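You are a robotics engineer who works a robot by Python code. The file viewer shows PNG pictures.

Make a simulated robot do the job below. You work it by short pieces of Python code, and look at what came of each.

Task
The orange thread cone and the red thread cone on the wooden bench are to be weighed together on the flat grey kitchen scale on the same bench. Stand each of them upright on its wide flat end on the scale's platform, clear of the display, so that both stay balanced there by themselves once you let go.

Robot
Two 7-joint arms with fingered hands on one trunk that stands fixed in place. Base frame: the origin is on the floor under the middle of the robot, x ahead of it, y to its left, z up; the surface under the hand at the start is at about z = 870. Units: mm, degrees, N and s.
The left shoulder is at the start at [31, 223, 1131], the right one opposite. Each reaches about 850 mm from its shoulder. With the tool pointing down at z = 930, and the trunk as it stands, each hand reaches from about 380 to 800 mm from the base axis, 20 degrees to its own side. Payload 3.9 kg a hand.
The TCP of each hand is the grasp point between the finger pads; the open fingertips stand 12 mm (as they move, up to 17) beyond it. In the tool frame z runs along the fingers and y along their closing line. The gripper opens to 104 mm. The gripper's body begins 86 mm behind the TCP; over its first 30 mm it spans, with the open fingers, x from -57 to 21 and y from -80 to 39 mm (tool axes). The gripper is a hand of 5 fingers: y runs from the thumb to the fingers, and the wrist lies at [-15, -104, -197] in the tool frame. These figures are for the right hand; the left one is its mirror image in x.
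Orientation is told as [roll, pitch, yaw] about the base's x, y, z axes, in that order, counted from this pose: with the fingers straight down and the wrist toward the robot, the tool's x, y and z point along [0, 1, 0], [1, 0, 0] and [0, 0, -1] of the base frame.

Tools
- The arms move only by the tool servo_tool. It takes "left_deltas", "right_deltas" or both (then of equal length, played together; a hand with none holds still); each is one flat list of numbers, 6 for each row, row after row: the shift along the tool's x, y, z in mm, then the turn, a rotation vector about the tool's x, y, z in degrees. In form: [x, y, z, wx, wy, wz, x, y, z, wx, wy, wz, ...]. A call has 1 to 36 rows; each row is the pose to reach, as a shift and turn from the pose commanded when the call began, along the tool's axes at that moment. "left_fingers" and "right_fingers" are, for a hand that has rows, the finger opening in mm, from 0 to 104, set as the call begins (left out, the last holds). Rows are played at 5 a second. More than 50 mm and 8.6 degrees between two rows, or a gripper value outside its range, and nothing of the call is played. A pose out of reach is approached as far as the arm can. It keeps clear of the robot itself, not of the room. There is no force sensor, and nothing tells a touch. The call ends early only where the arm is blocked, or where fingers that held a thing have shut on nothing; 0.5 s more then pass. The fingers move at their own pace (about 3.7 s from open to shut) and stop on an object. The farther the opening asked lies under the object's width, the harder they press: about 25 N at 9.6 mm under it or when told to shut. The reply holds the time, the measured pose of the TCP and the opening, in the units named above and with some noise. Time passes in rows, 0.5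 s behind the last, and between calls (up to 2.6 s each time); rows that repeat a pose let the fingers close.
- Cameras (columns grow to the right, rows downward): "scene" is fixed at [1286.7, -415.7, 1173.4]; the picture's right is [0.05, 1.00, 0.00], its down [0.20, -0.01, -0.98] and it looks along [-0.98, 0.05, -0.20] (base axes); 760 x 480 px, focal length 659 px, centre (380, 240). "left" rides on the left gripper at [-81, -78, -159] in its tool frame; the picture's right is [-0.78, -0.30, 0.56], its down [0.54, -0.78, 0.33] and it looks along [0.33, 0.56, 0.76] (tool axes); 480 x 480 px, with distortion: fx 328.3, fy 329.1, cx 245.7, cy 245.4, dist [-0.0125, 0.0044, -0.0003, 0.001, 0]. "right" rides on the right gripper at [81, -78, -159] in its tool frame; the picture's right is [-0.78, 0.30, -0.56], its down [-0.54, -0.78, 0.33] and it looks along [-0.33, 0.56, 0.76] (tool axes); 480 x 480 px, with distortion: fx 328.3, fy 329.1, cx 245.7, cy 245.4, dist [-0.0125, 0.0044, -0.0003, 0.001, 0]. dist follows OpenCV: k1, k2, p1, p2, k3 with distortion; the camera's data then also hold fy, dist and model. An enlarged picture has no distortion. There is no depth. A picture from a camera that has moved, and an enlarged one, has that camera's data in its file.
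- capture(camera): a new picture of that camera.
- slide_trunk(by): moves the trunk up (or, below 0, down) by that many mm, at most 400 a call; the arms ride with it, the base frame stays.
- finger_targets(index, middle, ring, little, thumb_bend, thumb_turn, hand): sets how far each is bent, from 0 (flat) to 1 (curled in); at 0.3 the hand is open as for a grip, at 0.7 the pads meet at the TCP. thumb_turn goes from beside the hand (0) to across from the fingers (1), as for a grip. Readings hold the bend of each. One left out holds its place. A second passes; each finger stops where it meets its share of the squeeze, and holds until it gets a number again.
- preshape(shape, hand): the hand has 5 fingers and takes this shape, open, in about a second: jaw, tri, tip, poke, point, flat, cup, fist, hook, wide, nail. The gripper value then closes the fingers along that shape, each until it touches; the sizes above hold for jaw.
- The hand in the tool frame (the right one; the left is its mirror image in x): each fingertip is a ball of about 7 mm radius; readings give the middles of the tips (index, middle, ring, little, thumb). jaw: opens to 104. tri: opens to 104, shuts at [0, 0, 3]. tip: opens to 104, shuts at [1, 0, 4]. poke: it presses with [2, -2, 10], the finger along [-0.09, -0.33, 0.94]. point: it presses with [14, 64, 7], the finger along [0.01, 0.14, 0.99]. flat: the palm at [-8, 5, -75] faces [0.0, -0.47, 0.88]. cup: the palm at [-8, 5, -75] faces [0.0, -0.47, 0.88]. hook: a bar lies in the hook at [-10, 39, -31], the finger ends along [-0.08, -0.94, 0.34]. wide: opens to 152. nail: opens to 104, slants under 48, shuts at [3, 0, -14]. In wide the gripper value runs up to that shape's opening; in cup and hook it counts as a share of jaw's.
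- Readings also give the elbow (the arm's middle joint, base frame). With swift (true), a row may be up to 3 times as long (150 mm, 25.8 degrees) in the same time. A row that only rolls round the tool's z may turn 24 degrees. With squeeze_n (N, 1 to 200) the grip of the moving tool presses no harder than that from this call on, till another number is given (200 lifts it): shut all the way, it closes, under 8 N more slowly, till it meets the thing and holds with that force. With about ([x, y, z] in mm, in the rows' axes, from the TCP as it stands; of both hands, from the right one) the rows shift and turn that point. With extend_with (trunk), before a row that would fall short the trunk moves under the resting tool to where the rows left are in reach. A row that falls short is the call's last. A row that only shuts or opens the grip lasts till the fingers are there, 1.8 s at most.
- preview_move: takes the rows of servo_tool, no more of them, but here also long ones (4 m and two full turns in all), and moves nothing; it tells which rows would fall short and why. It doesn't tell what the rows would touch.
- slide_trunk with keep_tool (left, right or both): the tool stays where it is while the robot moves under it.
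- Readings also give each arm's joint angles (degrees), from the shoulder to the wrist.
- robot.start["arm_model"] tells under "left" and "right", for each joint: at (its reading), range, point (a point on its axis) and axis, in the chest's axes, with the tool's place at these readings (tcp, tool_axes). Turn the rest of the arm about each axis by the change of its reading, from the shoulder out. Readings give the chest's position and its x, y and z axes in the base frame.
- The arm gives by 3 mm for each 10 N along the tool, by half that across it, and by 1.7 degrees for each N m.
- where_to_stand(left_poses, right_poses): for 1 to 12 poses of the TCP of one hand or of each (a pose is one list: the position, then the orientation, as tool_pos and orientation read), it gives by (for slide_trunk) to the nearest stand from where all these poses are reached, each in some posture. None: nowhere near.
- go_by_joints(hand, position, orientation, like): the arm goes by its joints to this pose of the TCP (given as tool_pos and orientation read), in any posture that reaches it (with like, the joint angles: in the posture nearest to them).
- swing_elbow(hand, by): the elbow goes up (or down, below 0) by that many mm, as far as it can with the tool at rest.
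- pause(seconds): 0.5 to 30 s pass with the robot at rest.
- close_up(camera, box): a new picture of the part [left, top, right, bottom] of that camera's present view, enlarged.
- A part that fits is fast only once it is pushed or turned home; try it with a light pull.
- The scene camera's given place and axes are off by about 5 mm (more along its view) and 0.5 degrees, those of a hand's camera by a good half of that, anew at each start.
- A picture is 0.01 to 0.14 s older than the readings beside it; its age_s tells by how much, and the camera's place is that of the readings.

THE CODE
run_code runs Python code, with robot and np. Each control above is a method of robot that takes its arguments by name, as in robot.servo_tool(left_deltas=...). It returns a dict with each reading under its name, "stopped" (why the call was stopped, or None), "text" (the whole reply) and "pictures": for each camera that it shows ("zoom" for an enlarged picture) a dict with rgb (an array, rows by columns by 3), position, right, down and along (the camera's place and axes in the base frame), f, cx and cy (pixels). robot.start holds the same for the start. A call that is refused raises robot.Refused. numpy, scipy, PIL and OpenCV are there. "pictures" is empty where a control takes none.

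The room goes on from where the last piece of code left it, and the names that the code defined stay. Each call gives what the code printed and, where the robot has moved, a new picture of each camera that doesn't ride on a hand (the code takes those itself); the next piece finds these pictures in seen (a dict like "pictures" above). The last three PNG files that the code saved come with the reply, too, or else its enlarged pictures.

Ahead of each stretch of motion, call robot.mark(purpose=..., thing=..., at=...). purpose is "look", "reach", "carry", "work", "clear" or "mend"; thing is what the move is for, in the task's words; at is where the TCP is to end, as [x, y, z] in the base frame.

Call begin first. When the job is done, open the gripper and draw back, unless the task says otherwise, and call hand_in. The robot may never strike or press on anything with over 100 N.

Request:
begin()

```text
The code runs in /workdir/runs/start0.
time: 0.0
left_tool_pos: [475.8, -15.1, 1109.8]
left_orientation: [0.0, 0.0, 0.0]
left_gripper_width: 103.7
left_shape: jaw
left_bend: [0.3, 0.3, 0.3, 0.3, 0.3, 0.97]
left_fingertips: [[-5.8, 57.6, 3.3], [11.1, 58.6, 4.1], [28.8, 60.3, -0.3], [43.0, 57.5, -18.8], [0.1, -59.2, 2.0]]
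left_joint angles: [111.7, 15.8, -78.2, 98.3, 72.1, -98.6, 79.3]
left_elbow: [337.4, 294.0, 1230.2]
right_tool_pos: [272.3, -388.4, 1193.5]
right_orientation: [0.0, 0.1, 0.1]
right_gripper_width: 103.9
right_shape: jaw
right_bend: [0.3, 0.3, 0.3, 0.3, 0.3, 0.97]
right_fingertips: [[6.0, 57.5, 3.2], [-11.0, 59.5, 4.4], [-28.4, 58.9, -0.1], [-43.1, 57.2, -18.7], [-0.4, -59.4, 2.0]]
right_joint angles: [54.7, 112.9, -2.4, 121.2, 115.1, -88.3, 27.6]
right_elbow: [-55.3, -525.0, 1227.0]
trunk travel left (down, up): [-249.0, 142.0]
chest position: [-8.0, -2.2, 1133.2]
chest axes: [[0.9972, -0.0001, -0.0742], [0.0002, 1.0, 0.0018], [0.0742, -0.0018, 0.9972]]
at 0 s; pictures: scene
```

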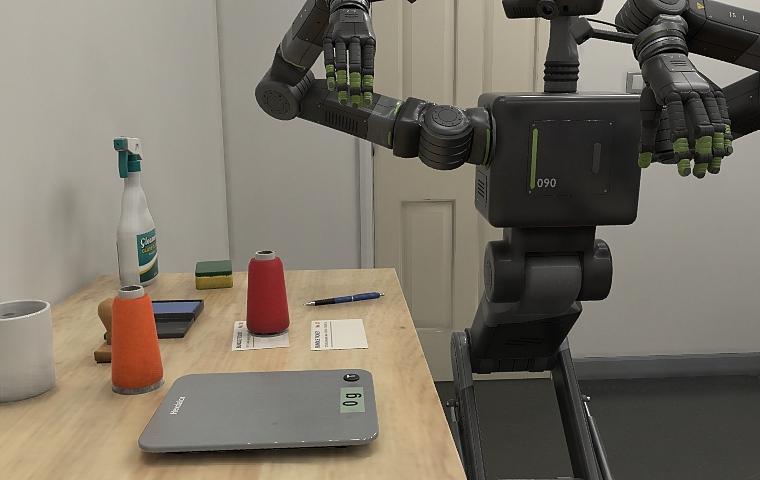

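```python
import json
from PIL import Image
print({k:(v if k!='pictures' else None) for k,v in robot.start.items() if k!='text'})
p=robot.start['pictures']['scene']; print({k:v for k,v in p.items() if k!='rgb'})
L0=robot.capture(camera='left')['pictures']; R0=robot.capture(camera='right')['pictures']
for n,P in (('left',L0),('right',R0)):
    q=P[n]; print(n,{k:v for k,v in q.items() if k!='rgb'})
    Image.fromarray(q['rgb']).resize((960,960),Image.LANCZOS).save(n+'0.png')
Z=robot.close_up(camera='scene',box=[80,220,420,470])['pictures']['zoom']
print({k:v for k,v in Z.items() if k!='rgb'},Z['rgb'].shape)
Image.fromarray(Z['rgb']).save('z0.png')
```

```text
{'stopped': None, 'time': 0.0, 'left_tool_pos': [475.8, -15.1, 1109.8], 'left_orientation': [0.0, 0.0, 0.0], 'left_gripper_width': 103.7, 'left_shape': 'jaw', 'left_bend': [0.3, 0.3, 0.3, 0.3, 0.3, 0.97], 'left_fingertips': [[-5.8, 57.6, 3.3], [11.1, 58.6, 4.1], [28.8, 60.3, -0.3], [43.0, 57.5, -18.8], [0.1, -59.2, 2.0]], 'left_joint angles': [111.7, 15.8, -78.2, 98.3, 72.1, -98.6, 79.3], 'left_elbow': [337.4, 294.0, 1230.2], 'right_tool_pos': [272.3, -388.4, 1193.5], 'right_orientation': [0.0, 0.1, 0.1], 'right_gripper_width': 103.9, 'right_shape': 'jaw', 'right_bend': [0.3, 0.3, 0.3, 0.3, 0.3, 0.97], 'right_fingertips': [[6.0, 57.5, 3.2], [-11.0, 59.5, 4.4], [-28.4, 58.9, -0.1], [-43.1, 57.2, -18.7], [-0.4, -59.4, 2.0]], 'right_joint angles': [54.7, 112.9, -2.4, 121.2, 115.1, -88.3, 27.6], 'right_elbow': [-55.3, -525.0, 1227.0], 'trunk travel left (down, up)': [-249.0, 142.0], 'chest position': [-8.0, -2.2, 1133.2], 'chest axes': [[0.9972, -0.0001, -0.0742], [0.0002, 1.0, 0.0018], [0.0742, -0.0018, 0.9972]], 'pictures': None, 'arm_model': {'left': {'at': [111.69, 15.79, -78.17, 98.34, 72.15, -98.57, 79.28], 'range':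 [[-66.0, 170.0], [-23.0, 147.0], [-147.0, 147.0], [2.0, 144.0], [-164.0, 164.0], [-115.0, 115.0], [-172.0, 172.0]], 'point': [[39.9, 155.6, 0.3], [39.9, 225.1, 0.2], [127.7, 251.9, 35.1], [336.2, 295.6, 122.4], [358.3, 204.3, 153.1], [366.5, 4.6, 201.6], [402.8, 4.5, 160.3]], 'axis': [[-0.0001, -1.0, 0.0018], [-0.3697, 0.0017, 0.9292], [-0.8941, -0.2727, -0.3552], [0.4136, -0.1989, -0.8885], [-0.04, 0.9709, -0.236], [-0.7389, -0.1877, -0.6471], [-0.6591, 0.0022, 0.752]], 'slides': [False, False, False, False, False, False, False], 'tcp': [485.2, -10.9, 12.7], 'tool_axes': [[0.0001, 1.0, -0.0029], [0.9973, 0.0001, 0.0738], [0.0738, -0.0029, -0.9973]]}, 'right': {'at': [54.72, 112.92, -2.43, 121.23, 115.13, -88.31, 27.58], 'range': [[-66.0, 170.0], [-23.0, 147.0], [-147.0, 147.0], [2.0, 144.0], [-164.0, 164.0], [-115.0, 115.0], [-172.0, 172.0]], 'point': [[39.8, -151.5, 0.9], [39.8, -221.0, 1.0], [8.6, -311.5, 23.3], [-52.2, -522.9, 91.1], [15.0, -493.9, 157.5], [156.0, -398.4, 272.7], [192.2, -398.5, 231.4]], 'axis': [[-0.0001, -1.0, 0.0018], [-0.5775, -0.0014, -0.8164], [-0.3181, -0.9206, 0.2266], [-0.7267, 0.3902, 0.5653], [0.6856, 0.4644, 0.5607], [0.3482, -0.8855, 0.3076], [0.6593, -0.002, -0.7519]], 'slides': [False, False, False, False, False, False, False], 'tcp': [274.7, -383.9, 83.7], 'tool_axes': [[-0.0001, 1.0, -0.0026], [0.9973, 0.0003, 0.0741], [0.0741, -0.0026, -0.9973]]}}}
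{'position': array([1286.7, -415.7, 1173.4]), 'right': array([0.0515, 0.9987, 0.    ]), 'down': array([ 0.1963, -0.0101, -0.9805]), 'along': array([-0.9792,  0.0505, -0.1966]), 'f': 659.4, 'cx': 380.0, 'cy': 240.0, 'age_s': 0.07}
left {'position': array([ 398.6,  -96.4, 1269. ]), 'right': array([-0.2956, -0.7762, -0.5568]), 'down': array([-0.777 ,  0.5344, -0.3326]), 'along': array([ 0.5558,  0.3344, -0.7611]), 'f': 328.3, 'cx': 245.7, 'cy': 245.4, 'fy': 329.1, 'dist': array([-0.0125,  0.0044, -0.0003,  0.001 ,  0.    ]), 'model': 'radial', 'age_s': 0.022}
right {'position': array([ 193.1, -307.7, 1354.9]), 'right': array([ 0.2962, -0.7769,  0.5556]), 'down': array([-0.7768, -0.5344, -0.3331]), 'along': array([ 0.5557, -0.3329, -0.7618]), 'f': 328.3, 'cx': 245.7, 'cy': 245.4, 'fy': 329.1, 'dist': array([-0.0125,  0.0044, -0.0003,  0.001 ,  0.    ]), 'model': 'radial', 'age_s': 0.02}
{'position': array([1286.7, -415.7, 1173.4]), 'right': array([0.0515, 0.9987, 0.    ]), 'down': array([ 0.1963, -0.0101, -0.9805]), 'along': array([-0.9792,  0.0505, -0.1966]), 'f': 1266.0, 'cx': 629.6, 'cy': 38.4, 'age_s': 0.07} (480, 760, 3)
at 0 s; pictures: left0.png, right0.png, z0.png
```

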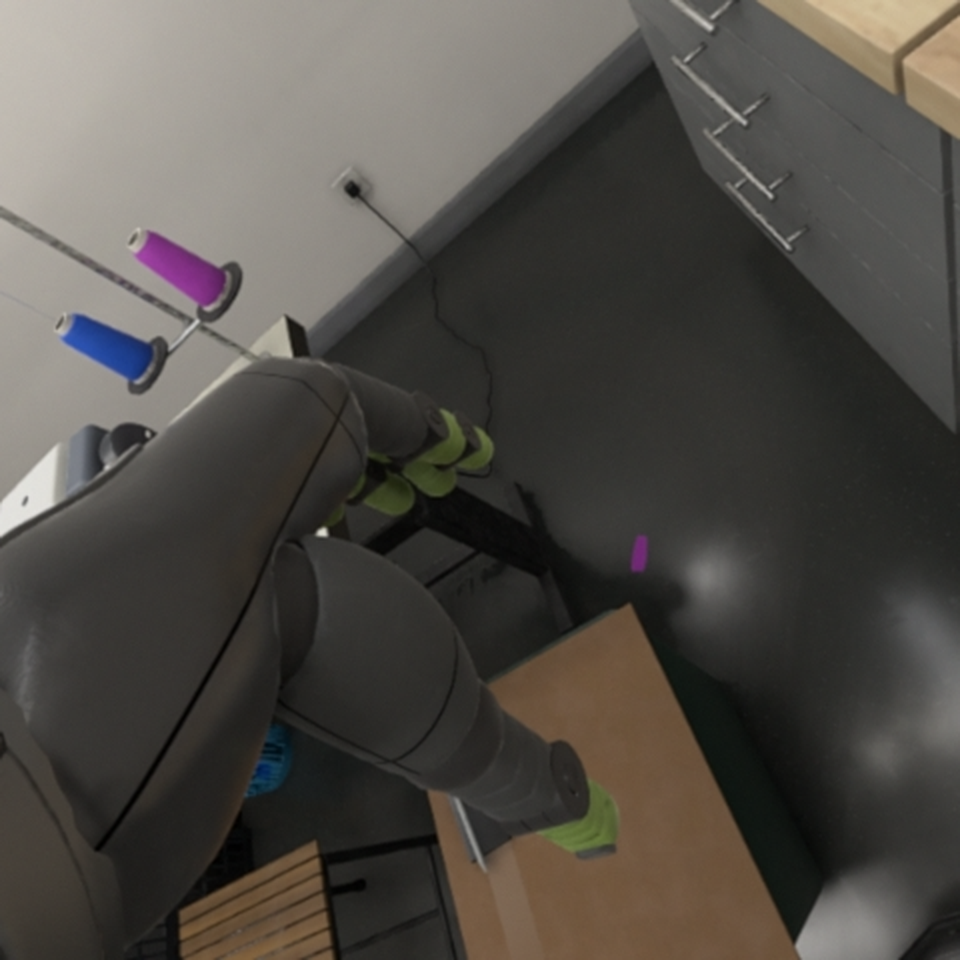

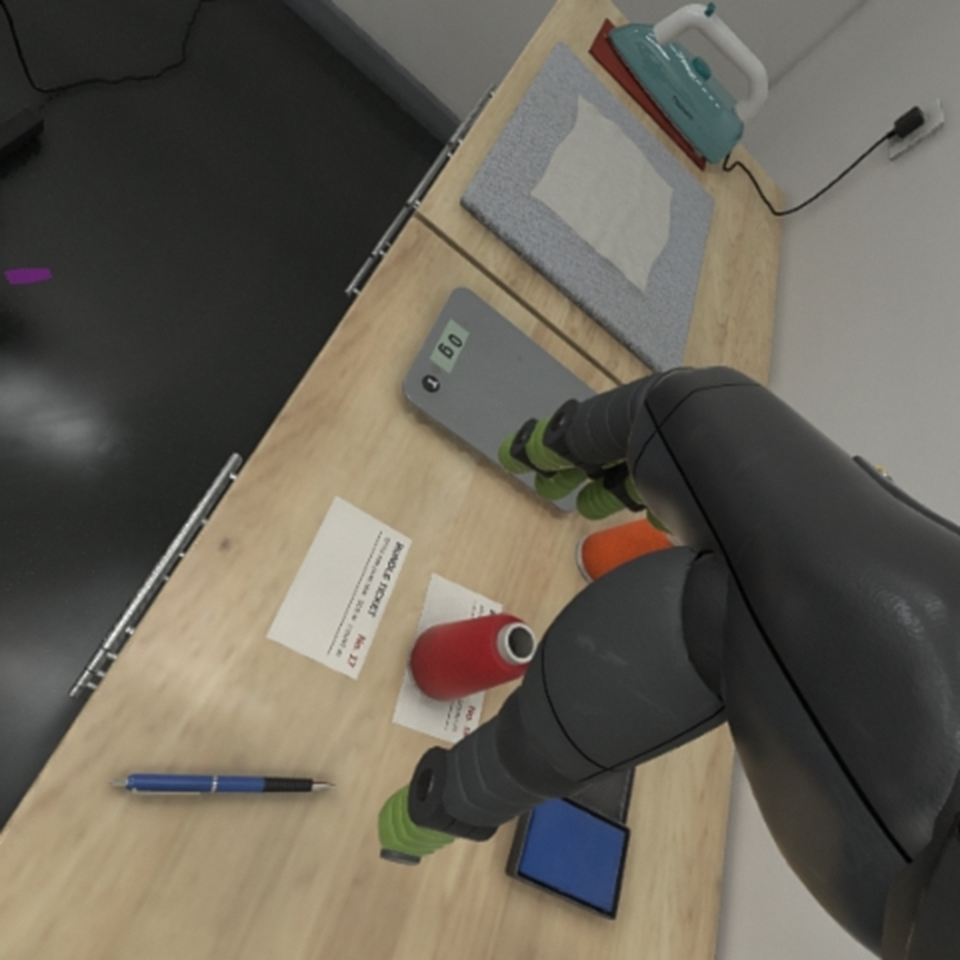

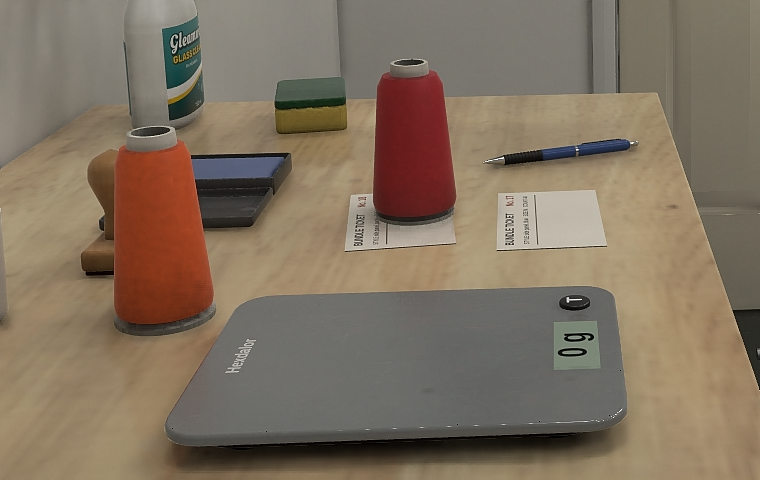

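```python
import cv2
def ray(P,u,v):
    if 'dist' in P and P.get('dist') is not None:
        K=np.array([[P['f'],0,P['cx']],[0,P['fy'],P['cy']],[0,0,1]])
        x,y=cv2.undistortPoints(np.array([[[u,v]]],float),K,np.array(P['dist'])).ravel()
    else: x,y=(u-P['cx'])/P['f'],(v-P['cy'])/P['f']
    d=np.array(P['along'])+x*np.array(P['right'])+y*np.array(P['down']); return np.array(P['position'],float),d/np.linalg.norm(d)
def onz(P,u,v,z):
    o,d=ray(P,u,v); return o+d*(z-o[2])/d[2]
def tri(*rs):
    A=np.zeros((3,3));b=np.zeros(3)
    for o,d in rs:
        M=np.eye(3)-np.outer(d,d);A+=M;b+=M@o
    x=np.linalg.solve(A,b); return x,[round(float(np.linalg.norm(np.cross(x-o,d))),1) for o,d in rs]
def proj(P,X):
    d=np.array(X,float)-P['position']; z=d@P['along']; x=d@P['right']/z; y=d@P['down']/z
    if P.get('dist') is not None:
        k1,k2,p1,p2,k3=P['dist']; r2=x*x+y*y; s=1+k1*r2+k2*r2*r2
        x,y=x*s+2*p1*x*y+p2*(r2+2*x*x),y*s+p1*(r2+2*y*y)+2*p2*x*y
    return np.stack([P['cx']+P['f']*x,P['cy']+P.get('fy',P['f'])*y],-1)
def zoom(cam,box,name):
    Z=robot.close_up(camera=cam,box=box)['pictures']['zoom']; Image.fromarray(Z['rgb']).save(name); print(name,Z['rgb'].shape,Z['f'],Z['cx'],Z['cy']); return Z
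S0=robot.start['pictures']['scene']; Rr=R0['right']; Z0=Z
Za=zoom('scene',[215,240,335,360],'za.png')
Zb=zoom('scene',[80,280,200,400],'zb.png')
Zc=zoom('right',[180,240,340,400],'zc.png')
```

```text
za.png (480, 760, 3) 2637.6 800.0 0.0
zb.png (480, 760, 3) 2637.6 1340.0 -160.0
zc.png (480, 480, 3) 982.1 197.4 16.5
at 0 s; pictures: za.png, zb.png, zc.png
```

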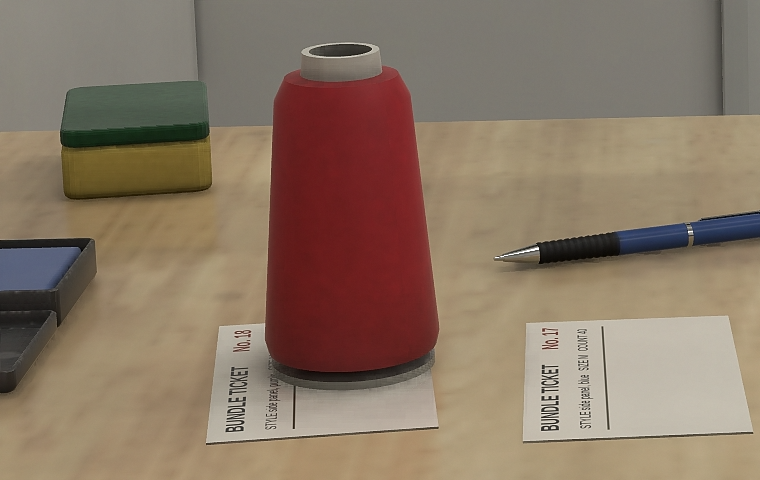

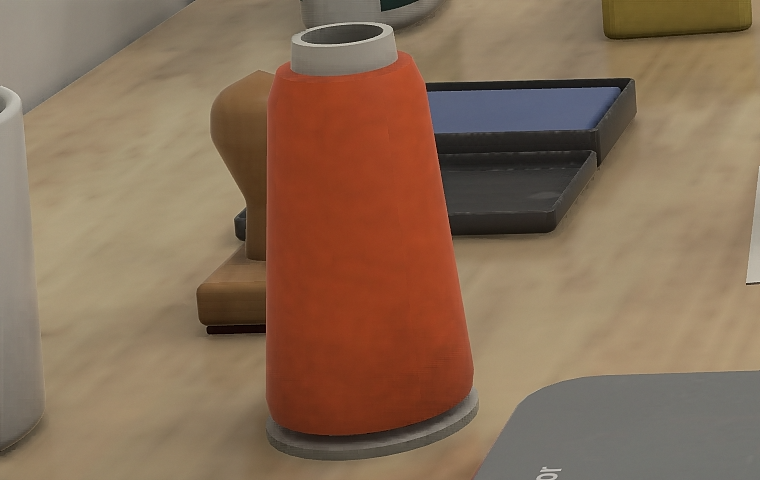

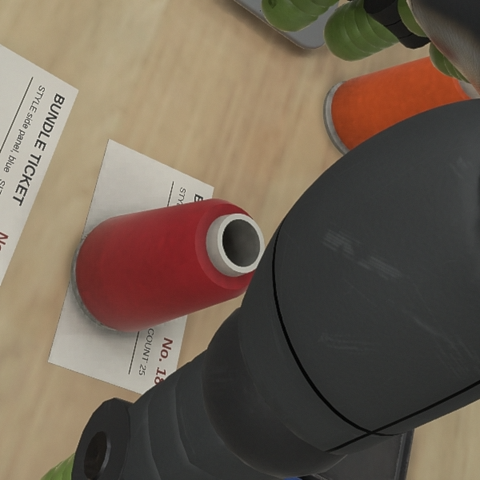

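```python
np.set_printoptions(precision=1,suppress=True)
def rr(u,v): return ray(Rr,(u+.5)/2-.5,(v+.5)/2-.5)
print('red top',tri(ray(Za,340.5,50),ray(Zc,240.5,242.5)))
print('pen tip',tri(ray(Za,495,259),rr(335,786)))
print('ticket17 c',tri(ray(Za,523,441),rr(411,540)),tri(ray(Za,753,432),rr(336,497)),tri(ray(Za,728,316),rr(268,637)),tri(ray(Za,526,323),rr(357,680)))
print('ticket18',tri(ray(Za,438,428),ray(Zc,110,140)))
print('button',tri(ray(Z0,574,301),rr(431,383)))
print('disp',tri(ray(Z0,577,345),rr(450,346)))
for z in (868,870,872):
    print(z,'orange base L,R,front',onz(Zb,266,432,z+3),onz(Zb,479,402,z+3),onz(Zb,360,459,z))
    print('red base',onz(Za,265,357,z+3),onz(Za,435,355,z+3),onz(Za,350,389,z))
```

```text
red top (array([ 374.2, -532.8,  975.4]), [2.9, 2.9])
pen tip (array([ 257. , -487.9,  861.9]), [2.0, 2.0])
ticket17 c (array([ 459.8, -466. ,  860.7]), [1.6, 1.6]) (array([ 456.7, -390.2,  860.9]), [1.7, 1.7]) (array([ 329.3, -395.5,  859.6]), [1.9, 1.9]) (array([ 331.5, -471.9,  859.2]), [2.1, 2.1])
ticket18 (array([ 443.1, -496.5,  860.1]), [3.0, 3.0])
button (array([ 601.7, -413.8,  882.4]), [1.5, 1.5])
disp (array([ 656.8, -413.5,  881. ]), [2.3, 2.3])
868 orange base L,R,front [ 592.8 -675.8  871. ] [ 575.2 -622.8  871. ] [ 605.1 -646.8  868. ]
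red base [ 402.3 -556.6  871. ] [ 403.2 -497.7  871. ] [ 428.3 -524.3  868. ]
870 orange base L,R,front [ 597.4 -674.1  873. ] [ 579.9 -621.4  873. ] [ 609.6 -645.3  870. ]
red base [ 408.2 -555.7  873. ] [ 409.1 -497.1  873. ] [ 433.9 -523.6  870. ]
872 orange base L,R,front [ 602.  -672.4  875. ] [ 584.6 -620.   875. ] [ 614.1 -643.8  872. ]
red base [ 414.  -554.7  875. ] [ 414.9 -496.6  875. ] [ 439.5 -522.9  872. ]
at 0 s; pictures: none, as the robot has not moved
```

```python
zt=860.5
print('orange base L,R,front',onz(Zb,266,432,zt+3),onz(Zb,479,402,zt+3),onz(Zb,360,459,zt))
print('orange top',onz(Zb,342,35,975),onz(Zb,342,35,972))
print('red base',onz(Za,265,357,zt+3),onz(Za,435,355,zt+3),onz(Za,350,389,zt))
print('scale',[onz(Z0,u,v,880.5) for u,v in [(243,296),(614,285),(630,424),(158,438)]])
print('stamp',onz(Zb,207,333,zt),onz(Zb,265,331,zt))
print('mug',onz(S0,55,384,zt),onz(S0,0,403,zt))
from scipy.spatial.transform import Rotation as Ro
RT0=np.array([[0,1,0],[1,0,0],[0,0,-1.]]).T
def Rof(o): return Ro.from_euler('xyz',o,degrees=True).as_matrix()@RT0
for yaw in (0,-15,-30):
    print(yaw,robot.where_to_stand(right_poses=[[374,-533,945,0,0,yaw],[575,-655,945,0,0,yaw],[575,-655,1020,0,0,yaw],[655,-480,965,0,0,yaw],[655,-565,965,0,0,yaw],[655,-565,1040,0,0,yaw]])['text'])
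Zd=zoom('scene',[0,270,190,420],'zd.png')
Ze=zoom('scene',[300,30,420,120],'ze.png')
Zf=zoom('right',[170,120,330,280],'zf.png')
```

```text
orange base L,R,front [ 575.6 -682.3  863.5] [ 557.5 -627.9  863.5] [ 588.4 -652.5  860.5]
orange top [ 561.1 -657.6  975. ] [ 550.1 -661.3  972. ]
red base [ 380.4 -560.1  863.5] [ 381.3 -499.7  863.5] [ 407.2 -527.   860.5]
scale [array([ 580.5, -605.4,  880.5]), array([ 575.1, -388.3,  880.5]), array([ 742.9, -387.5,  880.5]), array([ 744.7, -603.6,  880.5])]
stamp [ 492.1 -729.   860.5] [ 491.4 -711.5  860.5]
mug [ 554.  -753.9  860.5] [ 602.2 -791.7  860.5]
0 by: None
-15 by: None
-30 by: None
zd.png (480, 760, 3) 2110.1 1216.0 -96.0
ze.png (480, 760, 3) 3516.8 486.7 1120.0
zf.png (480, 480, 3) 983.1 227.3 375.8
at 0 s; pictures: scene, zd.png, ze.png, zf.png
```

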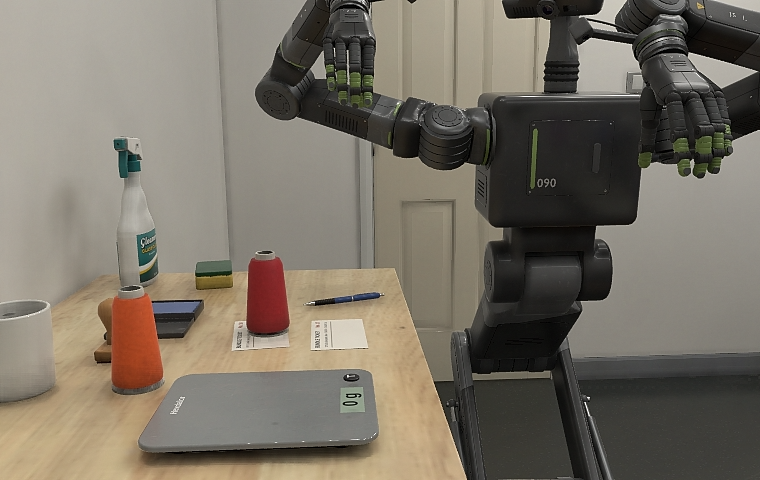

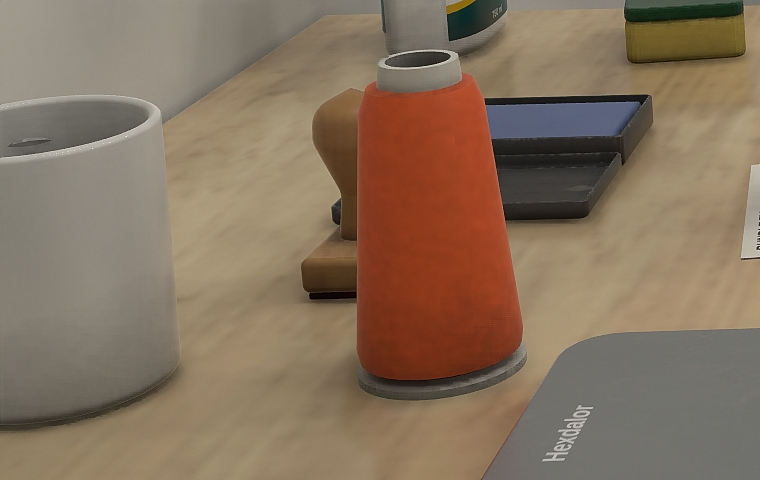

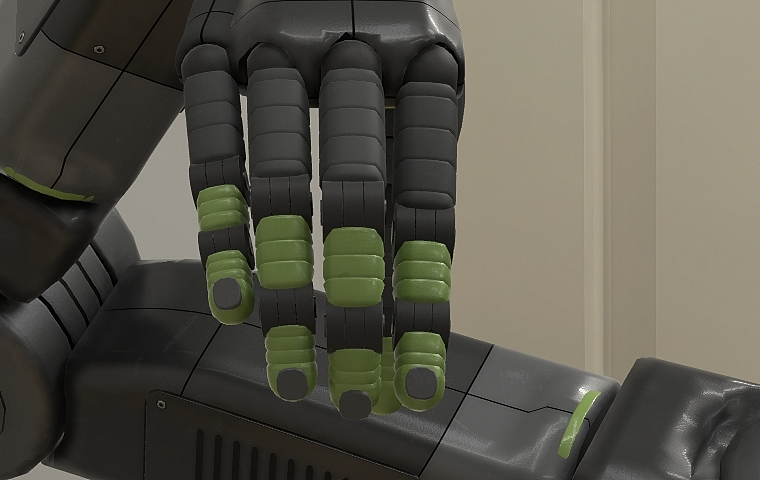

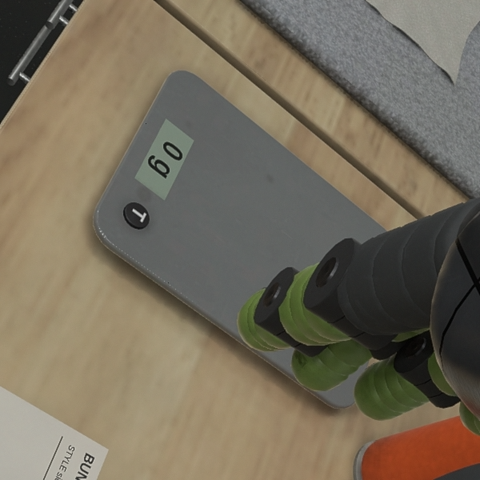

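```python
pts={'red':[376,-532,940],'or':[563,-656,940],'or_up':[563,-656,1010],'p1':[645,-475,960],'p1_up':[645,-475,1030],'p2':[645,-555,960],'p2_up':[645,-555,1030]}
for o in ([0,0,0],[0,0,-30],[0,-15,0],[0,-15,-30],[0,-30,-30]):
    print(o,{k:robot.where_to_stand(right_poses=[v+o]).get('by') for k,v in pts.items()})
st=robot.start
Rt=Rof(st['right_orientation'])
for t in st['right_fingertips']: print(proj(Ze,np.array(st['right_tool_pos'])+Rt@t))
```

```text
[0, 0, 0] {'red': 0.0, 'or': None, 'or_up': None, 'p1': -100.0, 'p1_up': 0.0, 'p2': None, 'p2_up': None}
[0, 0, -30] {'red': 0.0, 'or': -100.0, 'or_up': 0.0, 'p1': -100.0, 'p1_up': 0.0, 'p2': -100.0, 'p2_up': -100.0}
[0, -15, 0] {'red': 0.0, 'or': -100.0, 'or_up': 0.0, 'p1': -100.0, 'p1_up': -100.0, 'p2': -100.0, 'p2_up': -100.0}
[0, -15, -30] {'red': 0.0, 'or': -100.0, 'or_up': -100.0, 'p1': -100.0, 'p1_up': -100.0, 'p2': -100.0, 'p2_up': -100.0}
[0, -30, -30] {'red': 0.0, 'or': 0.0, 'or_up': 0.0, 'p1': 0.0, 'p1_up': 0.0, 'p2': -100.0, 'p2_up': 0.0}
[426.8 350.6]
[363.1 355. ]
[297.2 337.6]
[240.7 265.5]
[391.  352.8]
at 0 s; pictures: scene
```

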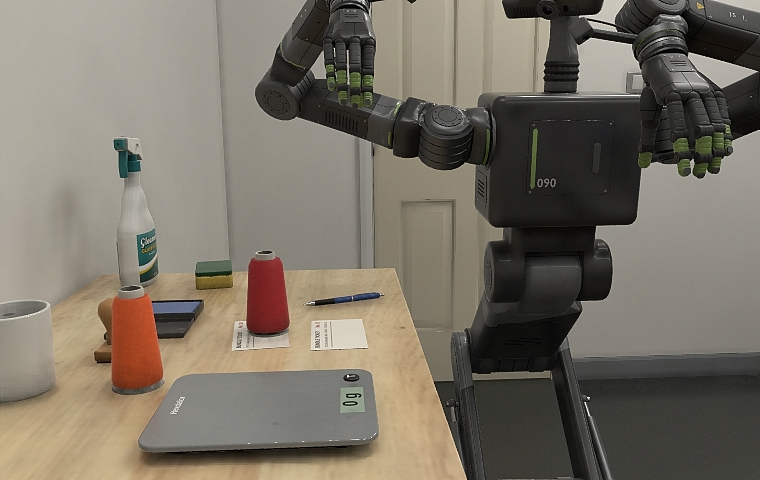

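```python
from scipy.optimize import least_squares
def adjS(P,c):
    Q=dict(P);R=Ro.from_rotvec(c[3:6],degrees=True).as_matrix()
    Q['position']=P['position']+c[:3]
    for k in('right','down','along'):Q[k]=R@P[k]
    return Q
def adjH(P,c):
    Q=dict(P);M=np.stack([P['right'],P['down'],P['along']],1);M2=M@Ro.from_rotvec(c[3:6],degrees=True).as_matrix()
    Q['position']=P['position']+M@c[:3];Q['right'],Q['down'],Q['along']=M2.T
    return Q
h=lambda u,v:((u+.5)/2-.5,(v+.5)/2-.5)
obs=[('redtop','s',Za,(340.5,50)),('redtop','h',Zc,(240.5,242.5)),('pen','s',Za,(495,259)),('pen','h',Rr,h(335,786)),
('t1','s',Za,(523,441)),('t1','h',Rr,h(411,540)),('t2','s',Za,(753,432)),('t2','h',Rr,h(336,497)),('t3','s',Za,(728,316)),('t3','h',Rr,h(268,637)),('t4','s',Za,(526,323)),('t4','h',Rr,h(357,680)),
('t5','s',Za,(438,428)),('t5','h',Zc,(110,140)),('btn','s',Z0,(574,301)),('btn','h',Zf,(137,215)),
('d1','s',Z0,(554,322)),('d1','h',Zf,(165,200)),('d2','s',Z0,(597,321)),('d2','h',Zf,(135,179)),('d3','s',Z0,(600,368)),('d3','h',Zf,(166,119)),('d4','s',Z0,(554,370)),('d4','h',Zf,(194,141))]
fixed=[(np.array(st['right_tool_pos'])+Rt@t,Ze,uv) for t,uv in zip(st['right_fingertips'],[(420,385),(355,392),(292,373),(232,299)])]
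def BA():
    names=sorted({o[0] for o in obs})
    X0=[tri(*[ray(o[2],*o[3]) for o in obs if o[0]==n])[0] for n in names]
    def res(x):
        cs,ch,zt=x[:6],x[6:12],x[12];X=dict(zip(names,x[13:].reshape(-1,3)));r=[]
        for n,k,P,uv in obs:
            Q=adjS(P,cs) if k=='s' else adjH(P,ch)
            r+=list((proj(Q,X[n])-uv)/P['f']/(0.0008 if k=='s' else 0.003))
        for Xf,P,uv in fixed: r+=list((proj(adjS(P,cs),Xf)-uv)/P['f']/0.003)
        r+=list(cs/[7,4,4,.4,.4,.4])+list(ch/[2.5,2.5,2.5,.25,.25,.25])+[(zt-870)/5]
        r+=[(X[n][2]-zt)/0.3 for n in names if n[0]=='t']
        return np.array(r)
    s=least_squares(res,np.r_[np.zeros(12),868,np.ravel(X0)])
    print('cost',s.cost,'cs',s.x[:3],np.round(s.x[3:6],2).tolist(),'ch',s.x[6:9],np.round(s.x[9:12],2).tolist(),'zt',s.x[12])
    return s.x[:6],s.x[6:12],s.x[12],dict(zip(names,s.x[13:].reshape(-1,3)))
cs,ch,zt,X=BA();print(X)
A=lambda P:adjS(P,cs)
print('orange',onz(A(Zb),266,432,zt+3),onz(A(Zb),479,402,zt+3),onz(A(Zb),342,35,X['redtop'][2]))
print('red',onz(A(Za),265,357,zt+3),onz(A(Za),435,355,zt+3))
print('scale',[onz(A(Z0),u,v,X['d1'][2]) for u,v in [(243,296),(614,285),(630,424),(158,438)]])
cur=[np.array(st['right_tool_pos']),Rof([0,0,0])]
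def rows_of(poses):
    out=[]
    for p,R in poses: out+=list(cur[1].T@(np.array(p)-cur[0]))+list(Ro.from_matrix(cur[1].T@R).as_rotvec(degrees=True))
    return [float(v) for v in out]
for yaw in (-20,-30,-40):
  for pit in (0,-10):
    R=Rof([0,pit,yaw])
    seq=[[376,-530,1030],[376,-530,948],[376,-530,1000],[635,-475,1000],[635,-475,966],[635,-475,1035],[563,-653,1020],[563,-653,948],[563,-653,990],[635,-555,990],[635,-555,966],[635,-555,1040]]
    print(yaw,pit,robot.preview_move(right_deltas=rows_of([(p,R) for p in seq]))['text'])
```

```text
cost 2.3431223662235894 cs [-1.8 -0.9  2.5] [-0.25, 0.38, -0.16] ch [-0.6 -0.8 -0.4] [0.11, -0.09, -0.08] zt 868.5110036203488
{'btn': array([ 596.8, -412.6,  888.8]), 'd1': array([ 622.3, -424.1,  887.3]), 'd2': array([ 621.7, -400.2,  887. ]), 'd3': array([ 681.5, -400.4,  887.4]), 'd4': array([ 681.7, -423.9,  887.1]), 'pen': array([ 256.5, -485.1,  871.9]), 'redtop': array([ 371.9, -529.4,  983.3]), 't1': array([ 456.4, -464.2,  868.5]), 't2': array([ 453. , -388.5,  868.5]), 't3': array([ 327.2, -393.5,  868.5]), 't4': array([ 329.8, -469.4,  868.5]), 't5': array([ 440.6, -493.6,  868.5])}
orange [ 570.  -682.9  871.5] [ 552.3 -628.3  871.5] [ 557.  -657.5  983.3]
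red [ 372.6 -560.4  871.5] [ 374.5 -499.7  871.5]
scale [array([ 573.3, -606.4,  887.3]), array([ 570.7, -388.5,  887.3]), array([ 740.8, -388.2,  887.3]), array([ 740.3, -604.4,  887.3])]
-20 0 every row is in reach
right fingertips at the last pose, as now bent (base frame): [[691.0, -568.0, 1039.0], [686.0, -584.0, 1038.0], [680.0, -600.0, 1042.0], [673.0, -613.0, 1061.0], [579.0, -533.0, 1040.0]]
-20 -10 every row is in reach
right fingertips at the last pose, as now bent (base frame): [[691.0, -567.0, 1050.0], [686.0, -584.0, 1049.0], [680.0, -600.0, 1053.0], [670.0, -612.0, 1071.0], [580.0, -534.0, 1030.0]]
-30 0 every row is in reach
right fingertips at the last pose, as now bent (base frame): [[688.0, -577.0, 1039.0], [680.0, -592.0, 1038.0], [672.0, -607.0, 1042.0], [662.0, -619.0, 1061.0], [583.0, -524.0, 1040.0]]
-30 -10 every row is in reach
right fingertips at the last pose, as now bent (base frame): [[688.0, -577.0, 1050.0], [680.0, -592.0, 1049.0], [671.0, -607.0, 1053.0], [659.0, -617.0, 1071.0], [585.0, -525.0, 1030.0]]
-40 0 every row is in reach
right fingertips at the last pose, as now bent (base frame): [[683.0, -586.0, 1039.0], [673.0, -600.0, 1038.0], [662.0, -613.0, 1042.0], [651.0, -623.0, 1061.0], [589.0, -515.0, 1040.0]]
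-40 -10 every row is in reach
right fingertips at the last pose, as now bent (base frame): [[683.0, -586.0, 1050.0], [673.0, -600.0, 1049.0], [661.0, -612.0, 1053.0], [647.0, -620.0, 1071.0], [590.0, -516.0, 1030.0]]
at 0 s; pictures: scene
```

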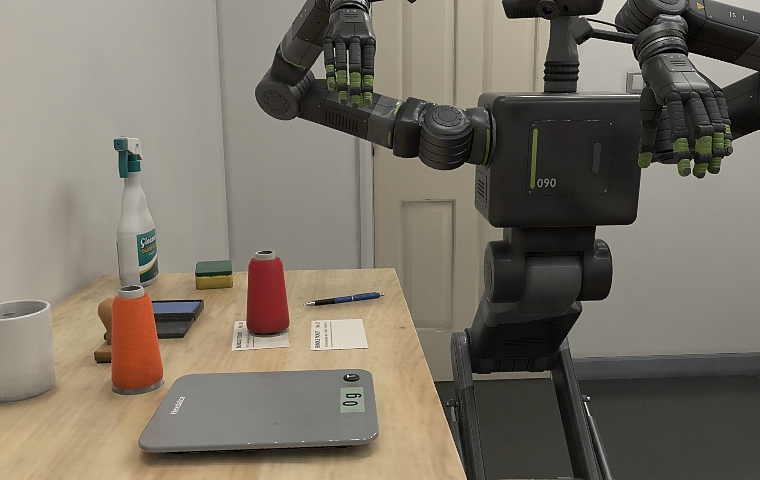

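```python
from scipy.spatial.transform import Slerp
def path(way,R1=None,step=32,blend=30,nmin=3):
    P=[cur[0]]+[np.array(w,float) for w in way];pts=[P[0]]
    for a,b,c in zip(P,P[1:],P[2:]):
        la,lc=np.linalg.norm(a-b),np.linalg.norm(c-b)
        s=b+(a-b)/la*min(blend,la*.5);e=b+(c-b)/lc*min(blend,lc*.5)
        pts+=[(1-t)**2*s+2*t*(1-t)*b+t*t*e for t in np.linspace(0,1,15)]
    pts=np.array(pts+[P[-1]]);d=np.r_[0,np.cumsum(np.linalg.norm(np.diff(pts,axis=0),axis=1))]
    R1=cur[1] if R1 is None else R1
    ang=np.degrees(Ro.from_matrix(cur[1].T@R1).magnitude())
    n=int(max(nmin,np.ceil(1.5*d[-1]/step),np.ceil(1.5*ang/7)))
    t=np.arange(1,n+1)/n;s=3*t*t-2*t**3
    sl=Slerp([0,1],Ro.from_matrix([cur[1],R1]))
    return [(np.array([np.interp(si*d[-1],d,pts[:,k]) for k in range(3)]),sl(min(si,1)).as_matrix()) for si in s]
def show(r):
    print({k:r.get(k) for k in ('stopped','time','right_tool_pos','right_orientation','right_gripper_width','right_bend','right_fingertips','right_joint angles','right_elbow','chest position')})
def play(poses,**kw):
    global last
    last=robot.servo_tool(right_deltas=rows_of(poses),**kw);cur[0],cur[1]=np.array(poses[-1][0],float),poses[-1][1];show(last)
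    if last['stopped']: print(last['text'])
    return last
def hand(name):
    P=robot.capture(camera='right')['pictures']['right'];Image.fromarray(P['rgb']).resize((960,960),Image.LANCZOS).save(name);return P
print('bottle',onz(A(S0),138,281,zt))
RG=Rof([0,0,-30])
robot.mark(purpose='reach',thing='red thread cone',at=[373,-528,950])
r=robot.preshape(shape='tri',hand='right');show(r)
play(path([[373,-528,1070],[373,-528,1025]],RG,step=45,blend=60),right_fingers=88)
H1=hand('h1.png')
Z1=zoom('right',[110,230,310,430],'z1.png')
Z1s=zoom('scene',[170,160,380,350],'z1s.png')
```

```text
bottle [  67.5 -804.6  868.5]
{'stopped': None, 'time': 0.9, 'right_tool_pos': [272.6, -388.7, 1193.5], 'right_orientation': [0.0, 0.1, 0.1], 'right_gripper_width': 102.2, 'right_bend': [0.31, 0.3, 0.92, 0.92, 0.3, 0.97], 'right_fingertips': [[9.6, 57.7, 2.7], [-9.2, 58.7, 3.9], [-24.2, -8.0, -49.9], [-37.0, -7.4, -56.3], [-0.4, -59.4, 2.0]], 'right_joint angles': [54.8, 112.9, -2.5, 121.2, 115.1, -88.3, 27.6], 'right_elbow': [-54.9, -525.7, 1227.5], 'chest position': [-7.9, -2.3, 1133.2]}
{'stopped': None, 'time': 3.7, 'right_tool_pos': [373.9, -528.3, 1027.7], 'right_orientation': [0.0, 0.1, -30.0], 'right_gripper_width': 86.9, 'right_bend': [0.36, 0.36, 0.95, 0.96, 0.37, 0.98], 'right_fingertips': [[8.4, 51.6, 4.3], [-8.7, 51.1, 3.8], [-25.1, -6.8, -53.7], [-35.7, -8.5, -61.3], [0.6, -52.1, 2.6]], 'right_joint angles': [50.1, 108.1, -37.8, 115.4, 78.4, -66.9, 48.6], 'right_elbow': [-20.5, -539.0, 1204.4], 'chest position': [-7.5, -2.6, 1133.3]}
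z1.png (480, 480, 3) 783.4 326.1 37.2
z1s.png (480, 760, 3) 1665.8 645.3 202.1
at 4 s; pictures: scene, h1.png, z1.png, z1s.png
```

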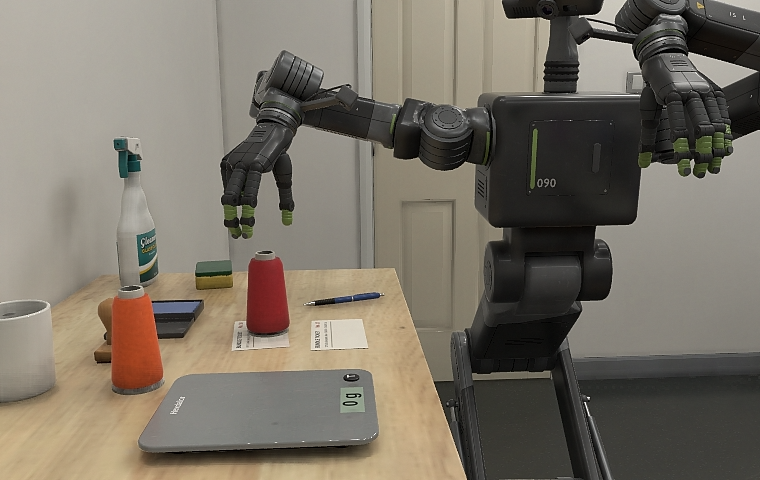

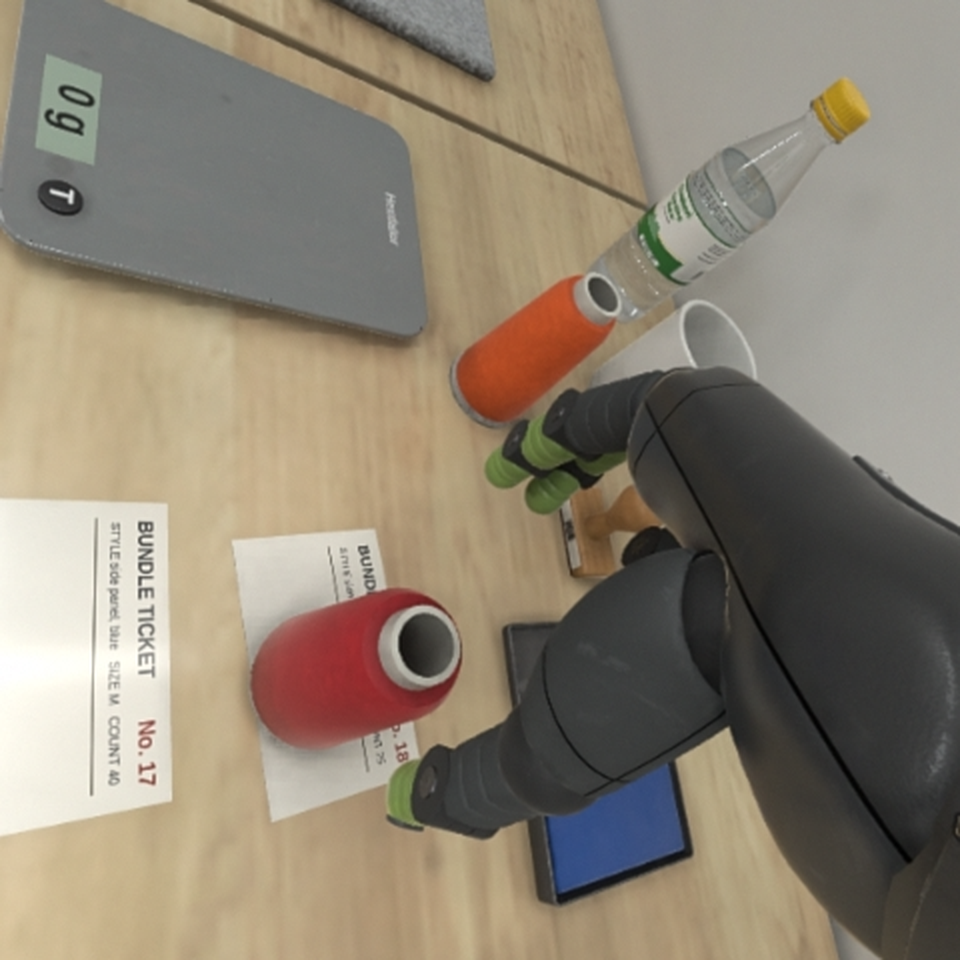

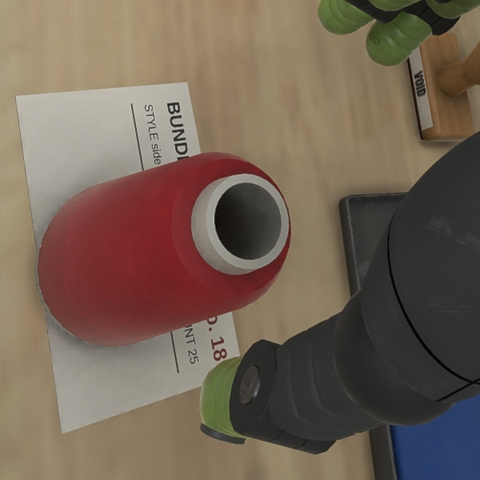

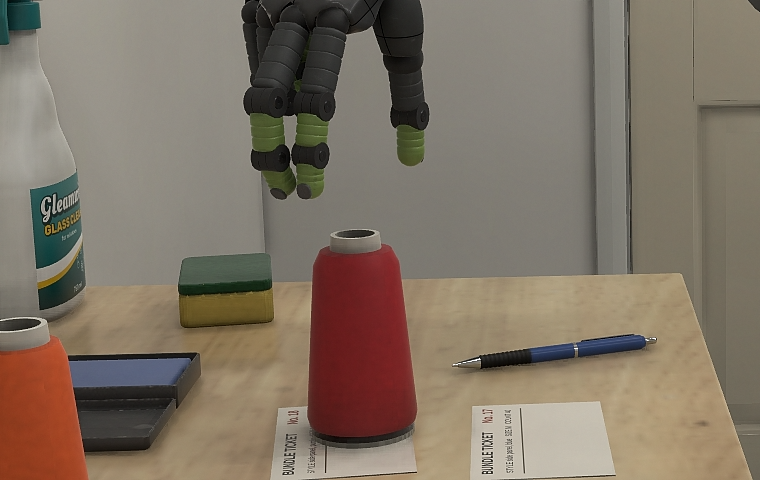

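```python
obs+=[('redtop','h',Z1,(248,220.5)),('ortop','s',Zb,(342,35)),('ortop','h',H1,h(602,295)),('t1','h',H1,h(167,504)),('t4','h',H1,h(172,800)),('t5','h',Z1,(16,96)),
('t6','h',Z1,(187,83)),('t6','s',Za,(206,443)),('t7','h',Z1,(62,431)),('t7','h',Zc,(49,361)),('btn','h',H1,h(61,196)),
('d1','h',H1,h(94,164)),('d2','h',H1,h(36,149)),('d3','h',H1,h(46,54)),('d4','h',H1,h(102,74))]
cs,ch,zt,X=BA();print(X)
B=lambda P:adjH(P,ch)
print('orange',onz(A(Zb),266,432,zt+3),onz(A(Zb),479,402,zt+3))
print('red',onz(A(Za),265,357,zt+3),onz(A(Za),435,355,zt+3))
zs=np.mean([X[k][2] for k in('d1','d2','d3','d4')])
print('scale',zs,[onz(A(Z0),u,v,zs) for u,v in [(243,296),(614,285),(630,424),(158,438)]],onz(B(H1),*h(428,338),zs),onz(B(H1),*h(406,132),zs))
print('bottle base',onz(B(H1),*h(620,285),zt),'cap',[onz(B(H1),*h(845,103),z) for z in (1060,1080,1100)])
print('mug top',onz(B(H1),*h(718,350),zt+98))
_=zoom('scene',[205,140,315,250],'zh.png')
```

```text
cost 3.6184530842198144 cs [-1.6 -1.4  2.7] [-0.43, 0.38, -0.17] ch [-1.3  0.5 -0.4] [0.12, 0.05, -0.17] zt 868.4813687914053
{'btn': array([ 596.5, -413.8,  888.8]), 'd1': array([ 622.1, -425.4,  887.4]), 'd2': array([ 621. , -401.7,  886.8]), 'd3': array([ 681.2, -401.6,  887.4]), 'd4': array([ 681.7, -425.3,  887.3]), 'ortop': array([ 551.7, -660.3,  982.9]), 'pen': array([ 255.8, -486.4,  872.1]), 'redtop': array([ 370.9, -530.6,  983.7]), 't1': array([ 455.9, -465.6,  868.5]), 't2': array([ 452.3, -389.8,  868.5]), 't3': array([ 326.5, -394.8,  868.5]), 't4': array([ 328.9, -470.6,  868.5]), 't5': array([ 439.7, -495.1,  868.4]), 't6': array([ 448.7, -570.4,  868.5]), 't7': array([ 313.9, -510.7,  868.5])}
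orange [ 567.6 -685.2  871.5] [ 550.3 -630.3  871.5]
red [ 370.6 -562.1  871.5] [ 373.1 -501.2  871.5]
scale 887.2066080297359 [array([ 571.1, -608.4,  887.2]), array([ 570.2, -389.8,  887.2]), array([ 740.5, -389.5,  887.2]), array([ 738.7, -606.3,  887.2])] [ 567.9 -606.7  887.2] [ 734.2 -607.4  887.2]
bottle base [ 685.6 -824.1  868.5] cap [array([ 731.1, -878.2, 1060. ]), array([ 670.1, -805. , 1080. ]), array([ 609.1, -731.8, 1100. ])]
mug top [ 555.3 -784.6  966.5]
zh.png (480, 760, 3) 2877.4 903.6 436.4
at 4 s; pictures: zh.png
```

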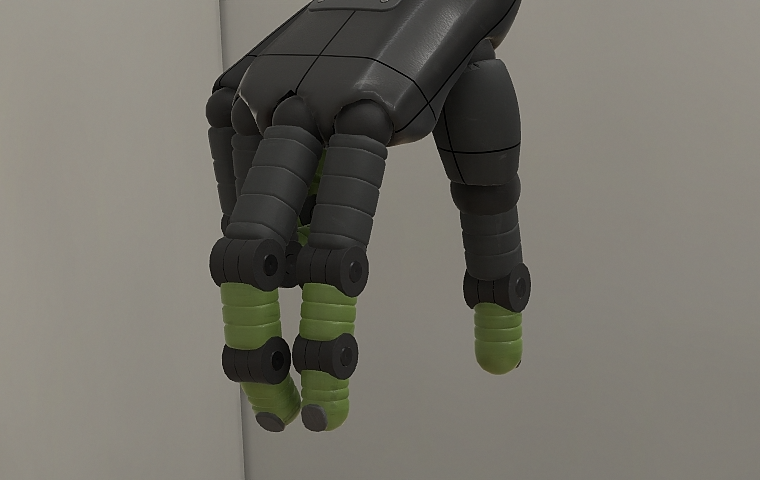

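```python
def now(n=4):
    rs=[robot.capture(camera='right') for _ in range(n)]
    if 'right_tool_pos' not in rs[0]: return np.array(last['right_tool_pos'])
    return np.mean([r['right_tool_pos'] for r in rs],0)
m=now();print(m,cur[0]);off=m-cur[0]
robot.mark(purpose='reach',thing='red thread cone',at=[371,-531,955])
g=np.array([371.2,-530.8,955.])-off*0.7
play(path([[g[0],g[1],995],g],step=24),right_fingers=74)
play([(cur[0],cur[1])]*2,right_fingers=0,squeeze_n=14)
H2=hand('h2.png')
Z2s=zoom('scene',[190,200,350,350],'z2s.png')
```

```text
[ 373.9 -528.3 1027.7] [ 373. -528. 1025.]
{'stopped': None, 'time': 5.1, 'right_tool_pos': [370.6, -528.6, 956.1], 'right_orientation': [0.0, 0.2, -30.0], 'right_gripper_width': 74.7, 'right_bend': [0.42, 0.42, 0.95, 0.96, 0.41, 0.99], 'right_fingertips': [[7.1, 44.1, 3.9], [-8.9, 44.5, 4.2], [-25.1, -6.8, -53.7], [-35.7, -8.5, -61.3], [0.8, -44.4, 3.7]], 'right_joint angles': [47.7, 108.9, -49.9, 118.2, 69.5, -54.9, 55.8], 'right_elbow': [-24.2, -536.6, 1206.8], 'chest position': [-7.6, -2.6, 1133.2]}
{'stopped': None, 'time': 7.6, 'right_tool_pos': [369.6, -529.1, 954.9], 'right_orientation': [0.0, 0.1, -30.0], 'right_gripper_width': 38.0, 'right_bend': [0.58, 0.58, 0.99, 1.0, 0.54, 1.0], 'right_fingertips': [[8.2, 23.0, 4.0], [-9.8, 23.0, 2.7], [-24.9, -6.5, -62.1], [-36.2, -8.4, -66.6], [-0.1, -28.9, 2.0]], 'right_joint angles': [47.7, 109.0, -50.1, 118.3, 69.3, -54.8, 55.9], 'right_elbow': [-25.4, -536.0, 1208.6], 'chest position': [-7.5, -2.7, 1133.2]}
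z2s.png (480, 760, 3) 2110.1 732.0 128.0
at 8 s; pictures: scene, h2.png, z2s.png
```

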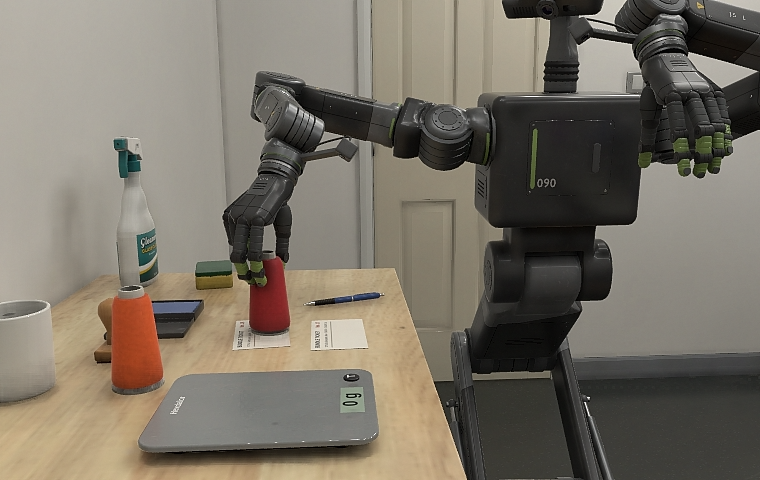

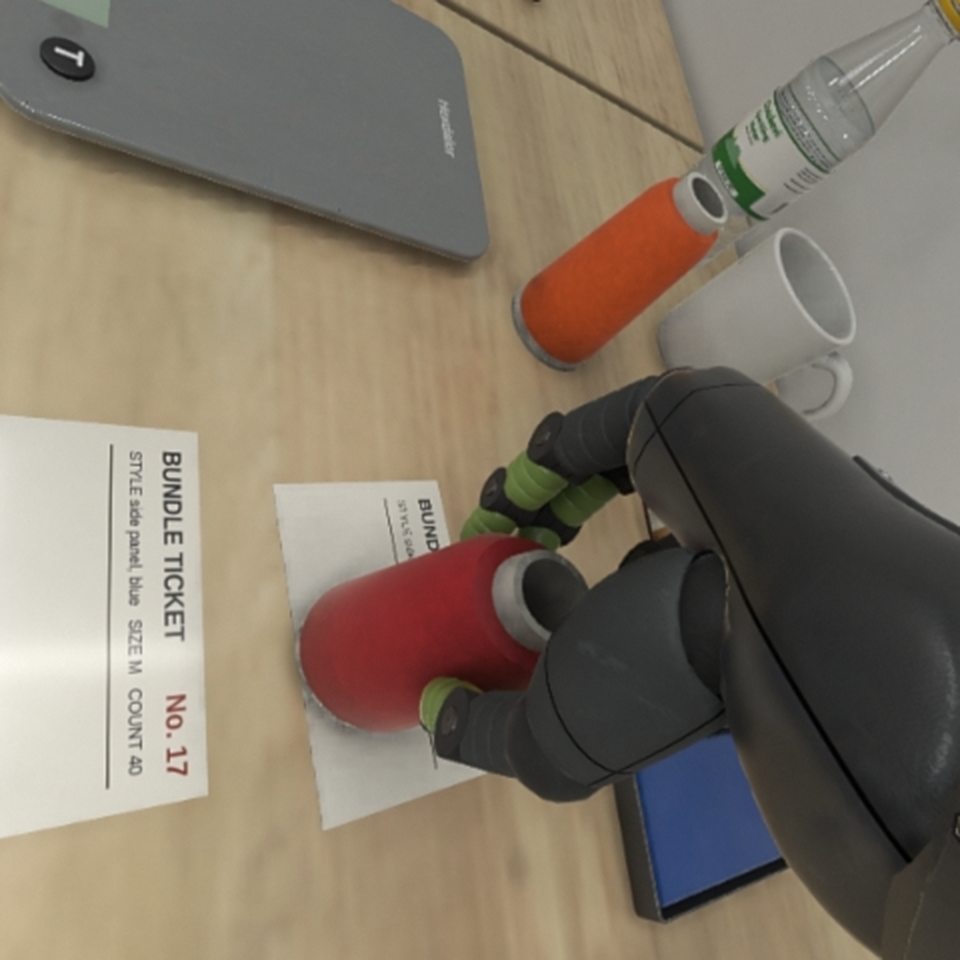

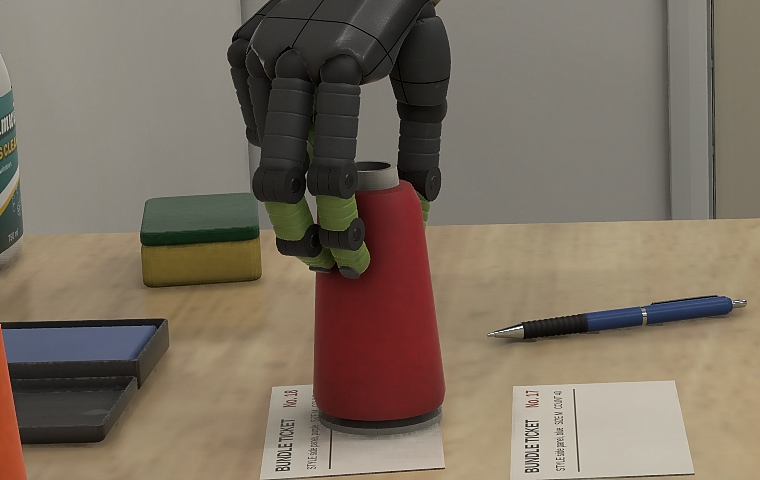

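```python
g_red=np.array(last['right_tool_pos']);gc_red=cur[0].copy()
robot.mark(purpose='carry',thing='red thread cone',at=[646,-479,974])
ps=path([[cur[0][0],cur[0][1],1018],[646,-479,1018],[646,-479,gc_red[2]+18.8+10]],step=40,blend=40)
print(len(ps),robot.preview_move(right_deltas=rows_of(ps))['text'])
play(ps)
H3=hand('h3.png')
Z3s=zoom('scene',[160,250,400,450],'z3s.png')
```

```text
14 every row is in reach
right fingertips at the last pose, as now bent (base frame): [[669.0, -482.0, 980.0], [661.0, -497.0, 981.0], [627.0, -496.0, 1046.0], [621.0, -505.0, 1051.0], [620.0, -463.0, 982.0]]
{'stopped': None, 'time': 11.5, 'right_tool_pos': [645.7, -477.8, 984.4], 'right_orientation': [0.0, 0.1, -30.0], 'right_gripper_width': 33.9, 'right_bend': [0.6, 0.6, 1.0, 1.0, 0.55, 1.0], 'right_fingertips': [[8.7, 20.6, 3.0], [-7.9, 21.0, 3.3], [-24.9, -4.1, -65.8], [-36.7, -5.1, -70.8], [-0.3, -26.3, 2.9]], 'right_joint angles': [75.0, 44.0, -37.6, 62.5, 37.0, -83.9, 30.9], 'right_elbow': [268.9, -441.0, 1066.0], 'chest position': [-6.2, -1.4, 1133.0]}
z3s.png (480, 760, 3) 1582.5 620.0 -24.0
at 12 s; pictures: scene, h3.png, z3s.png
```

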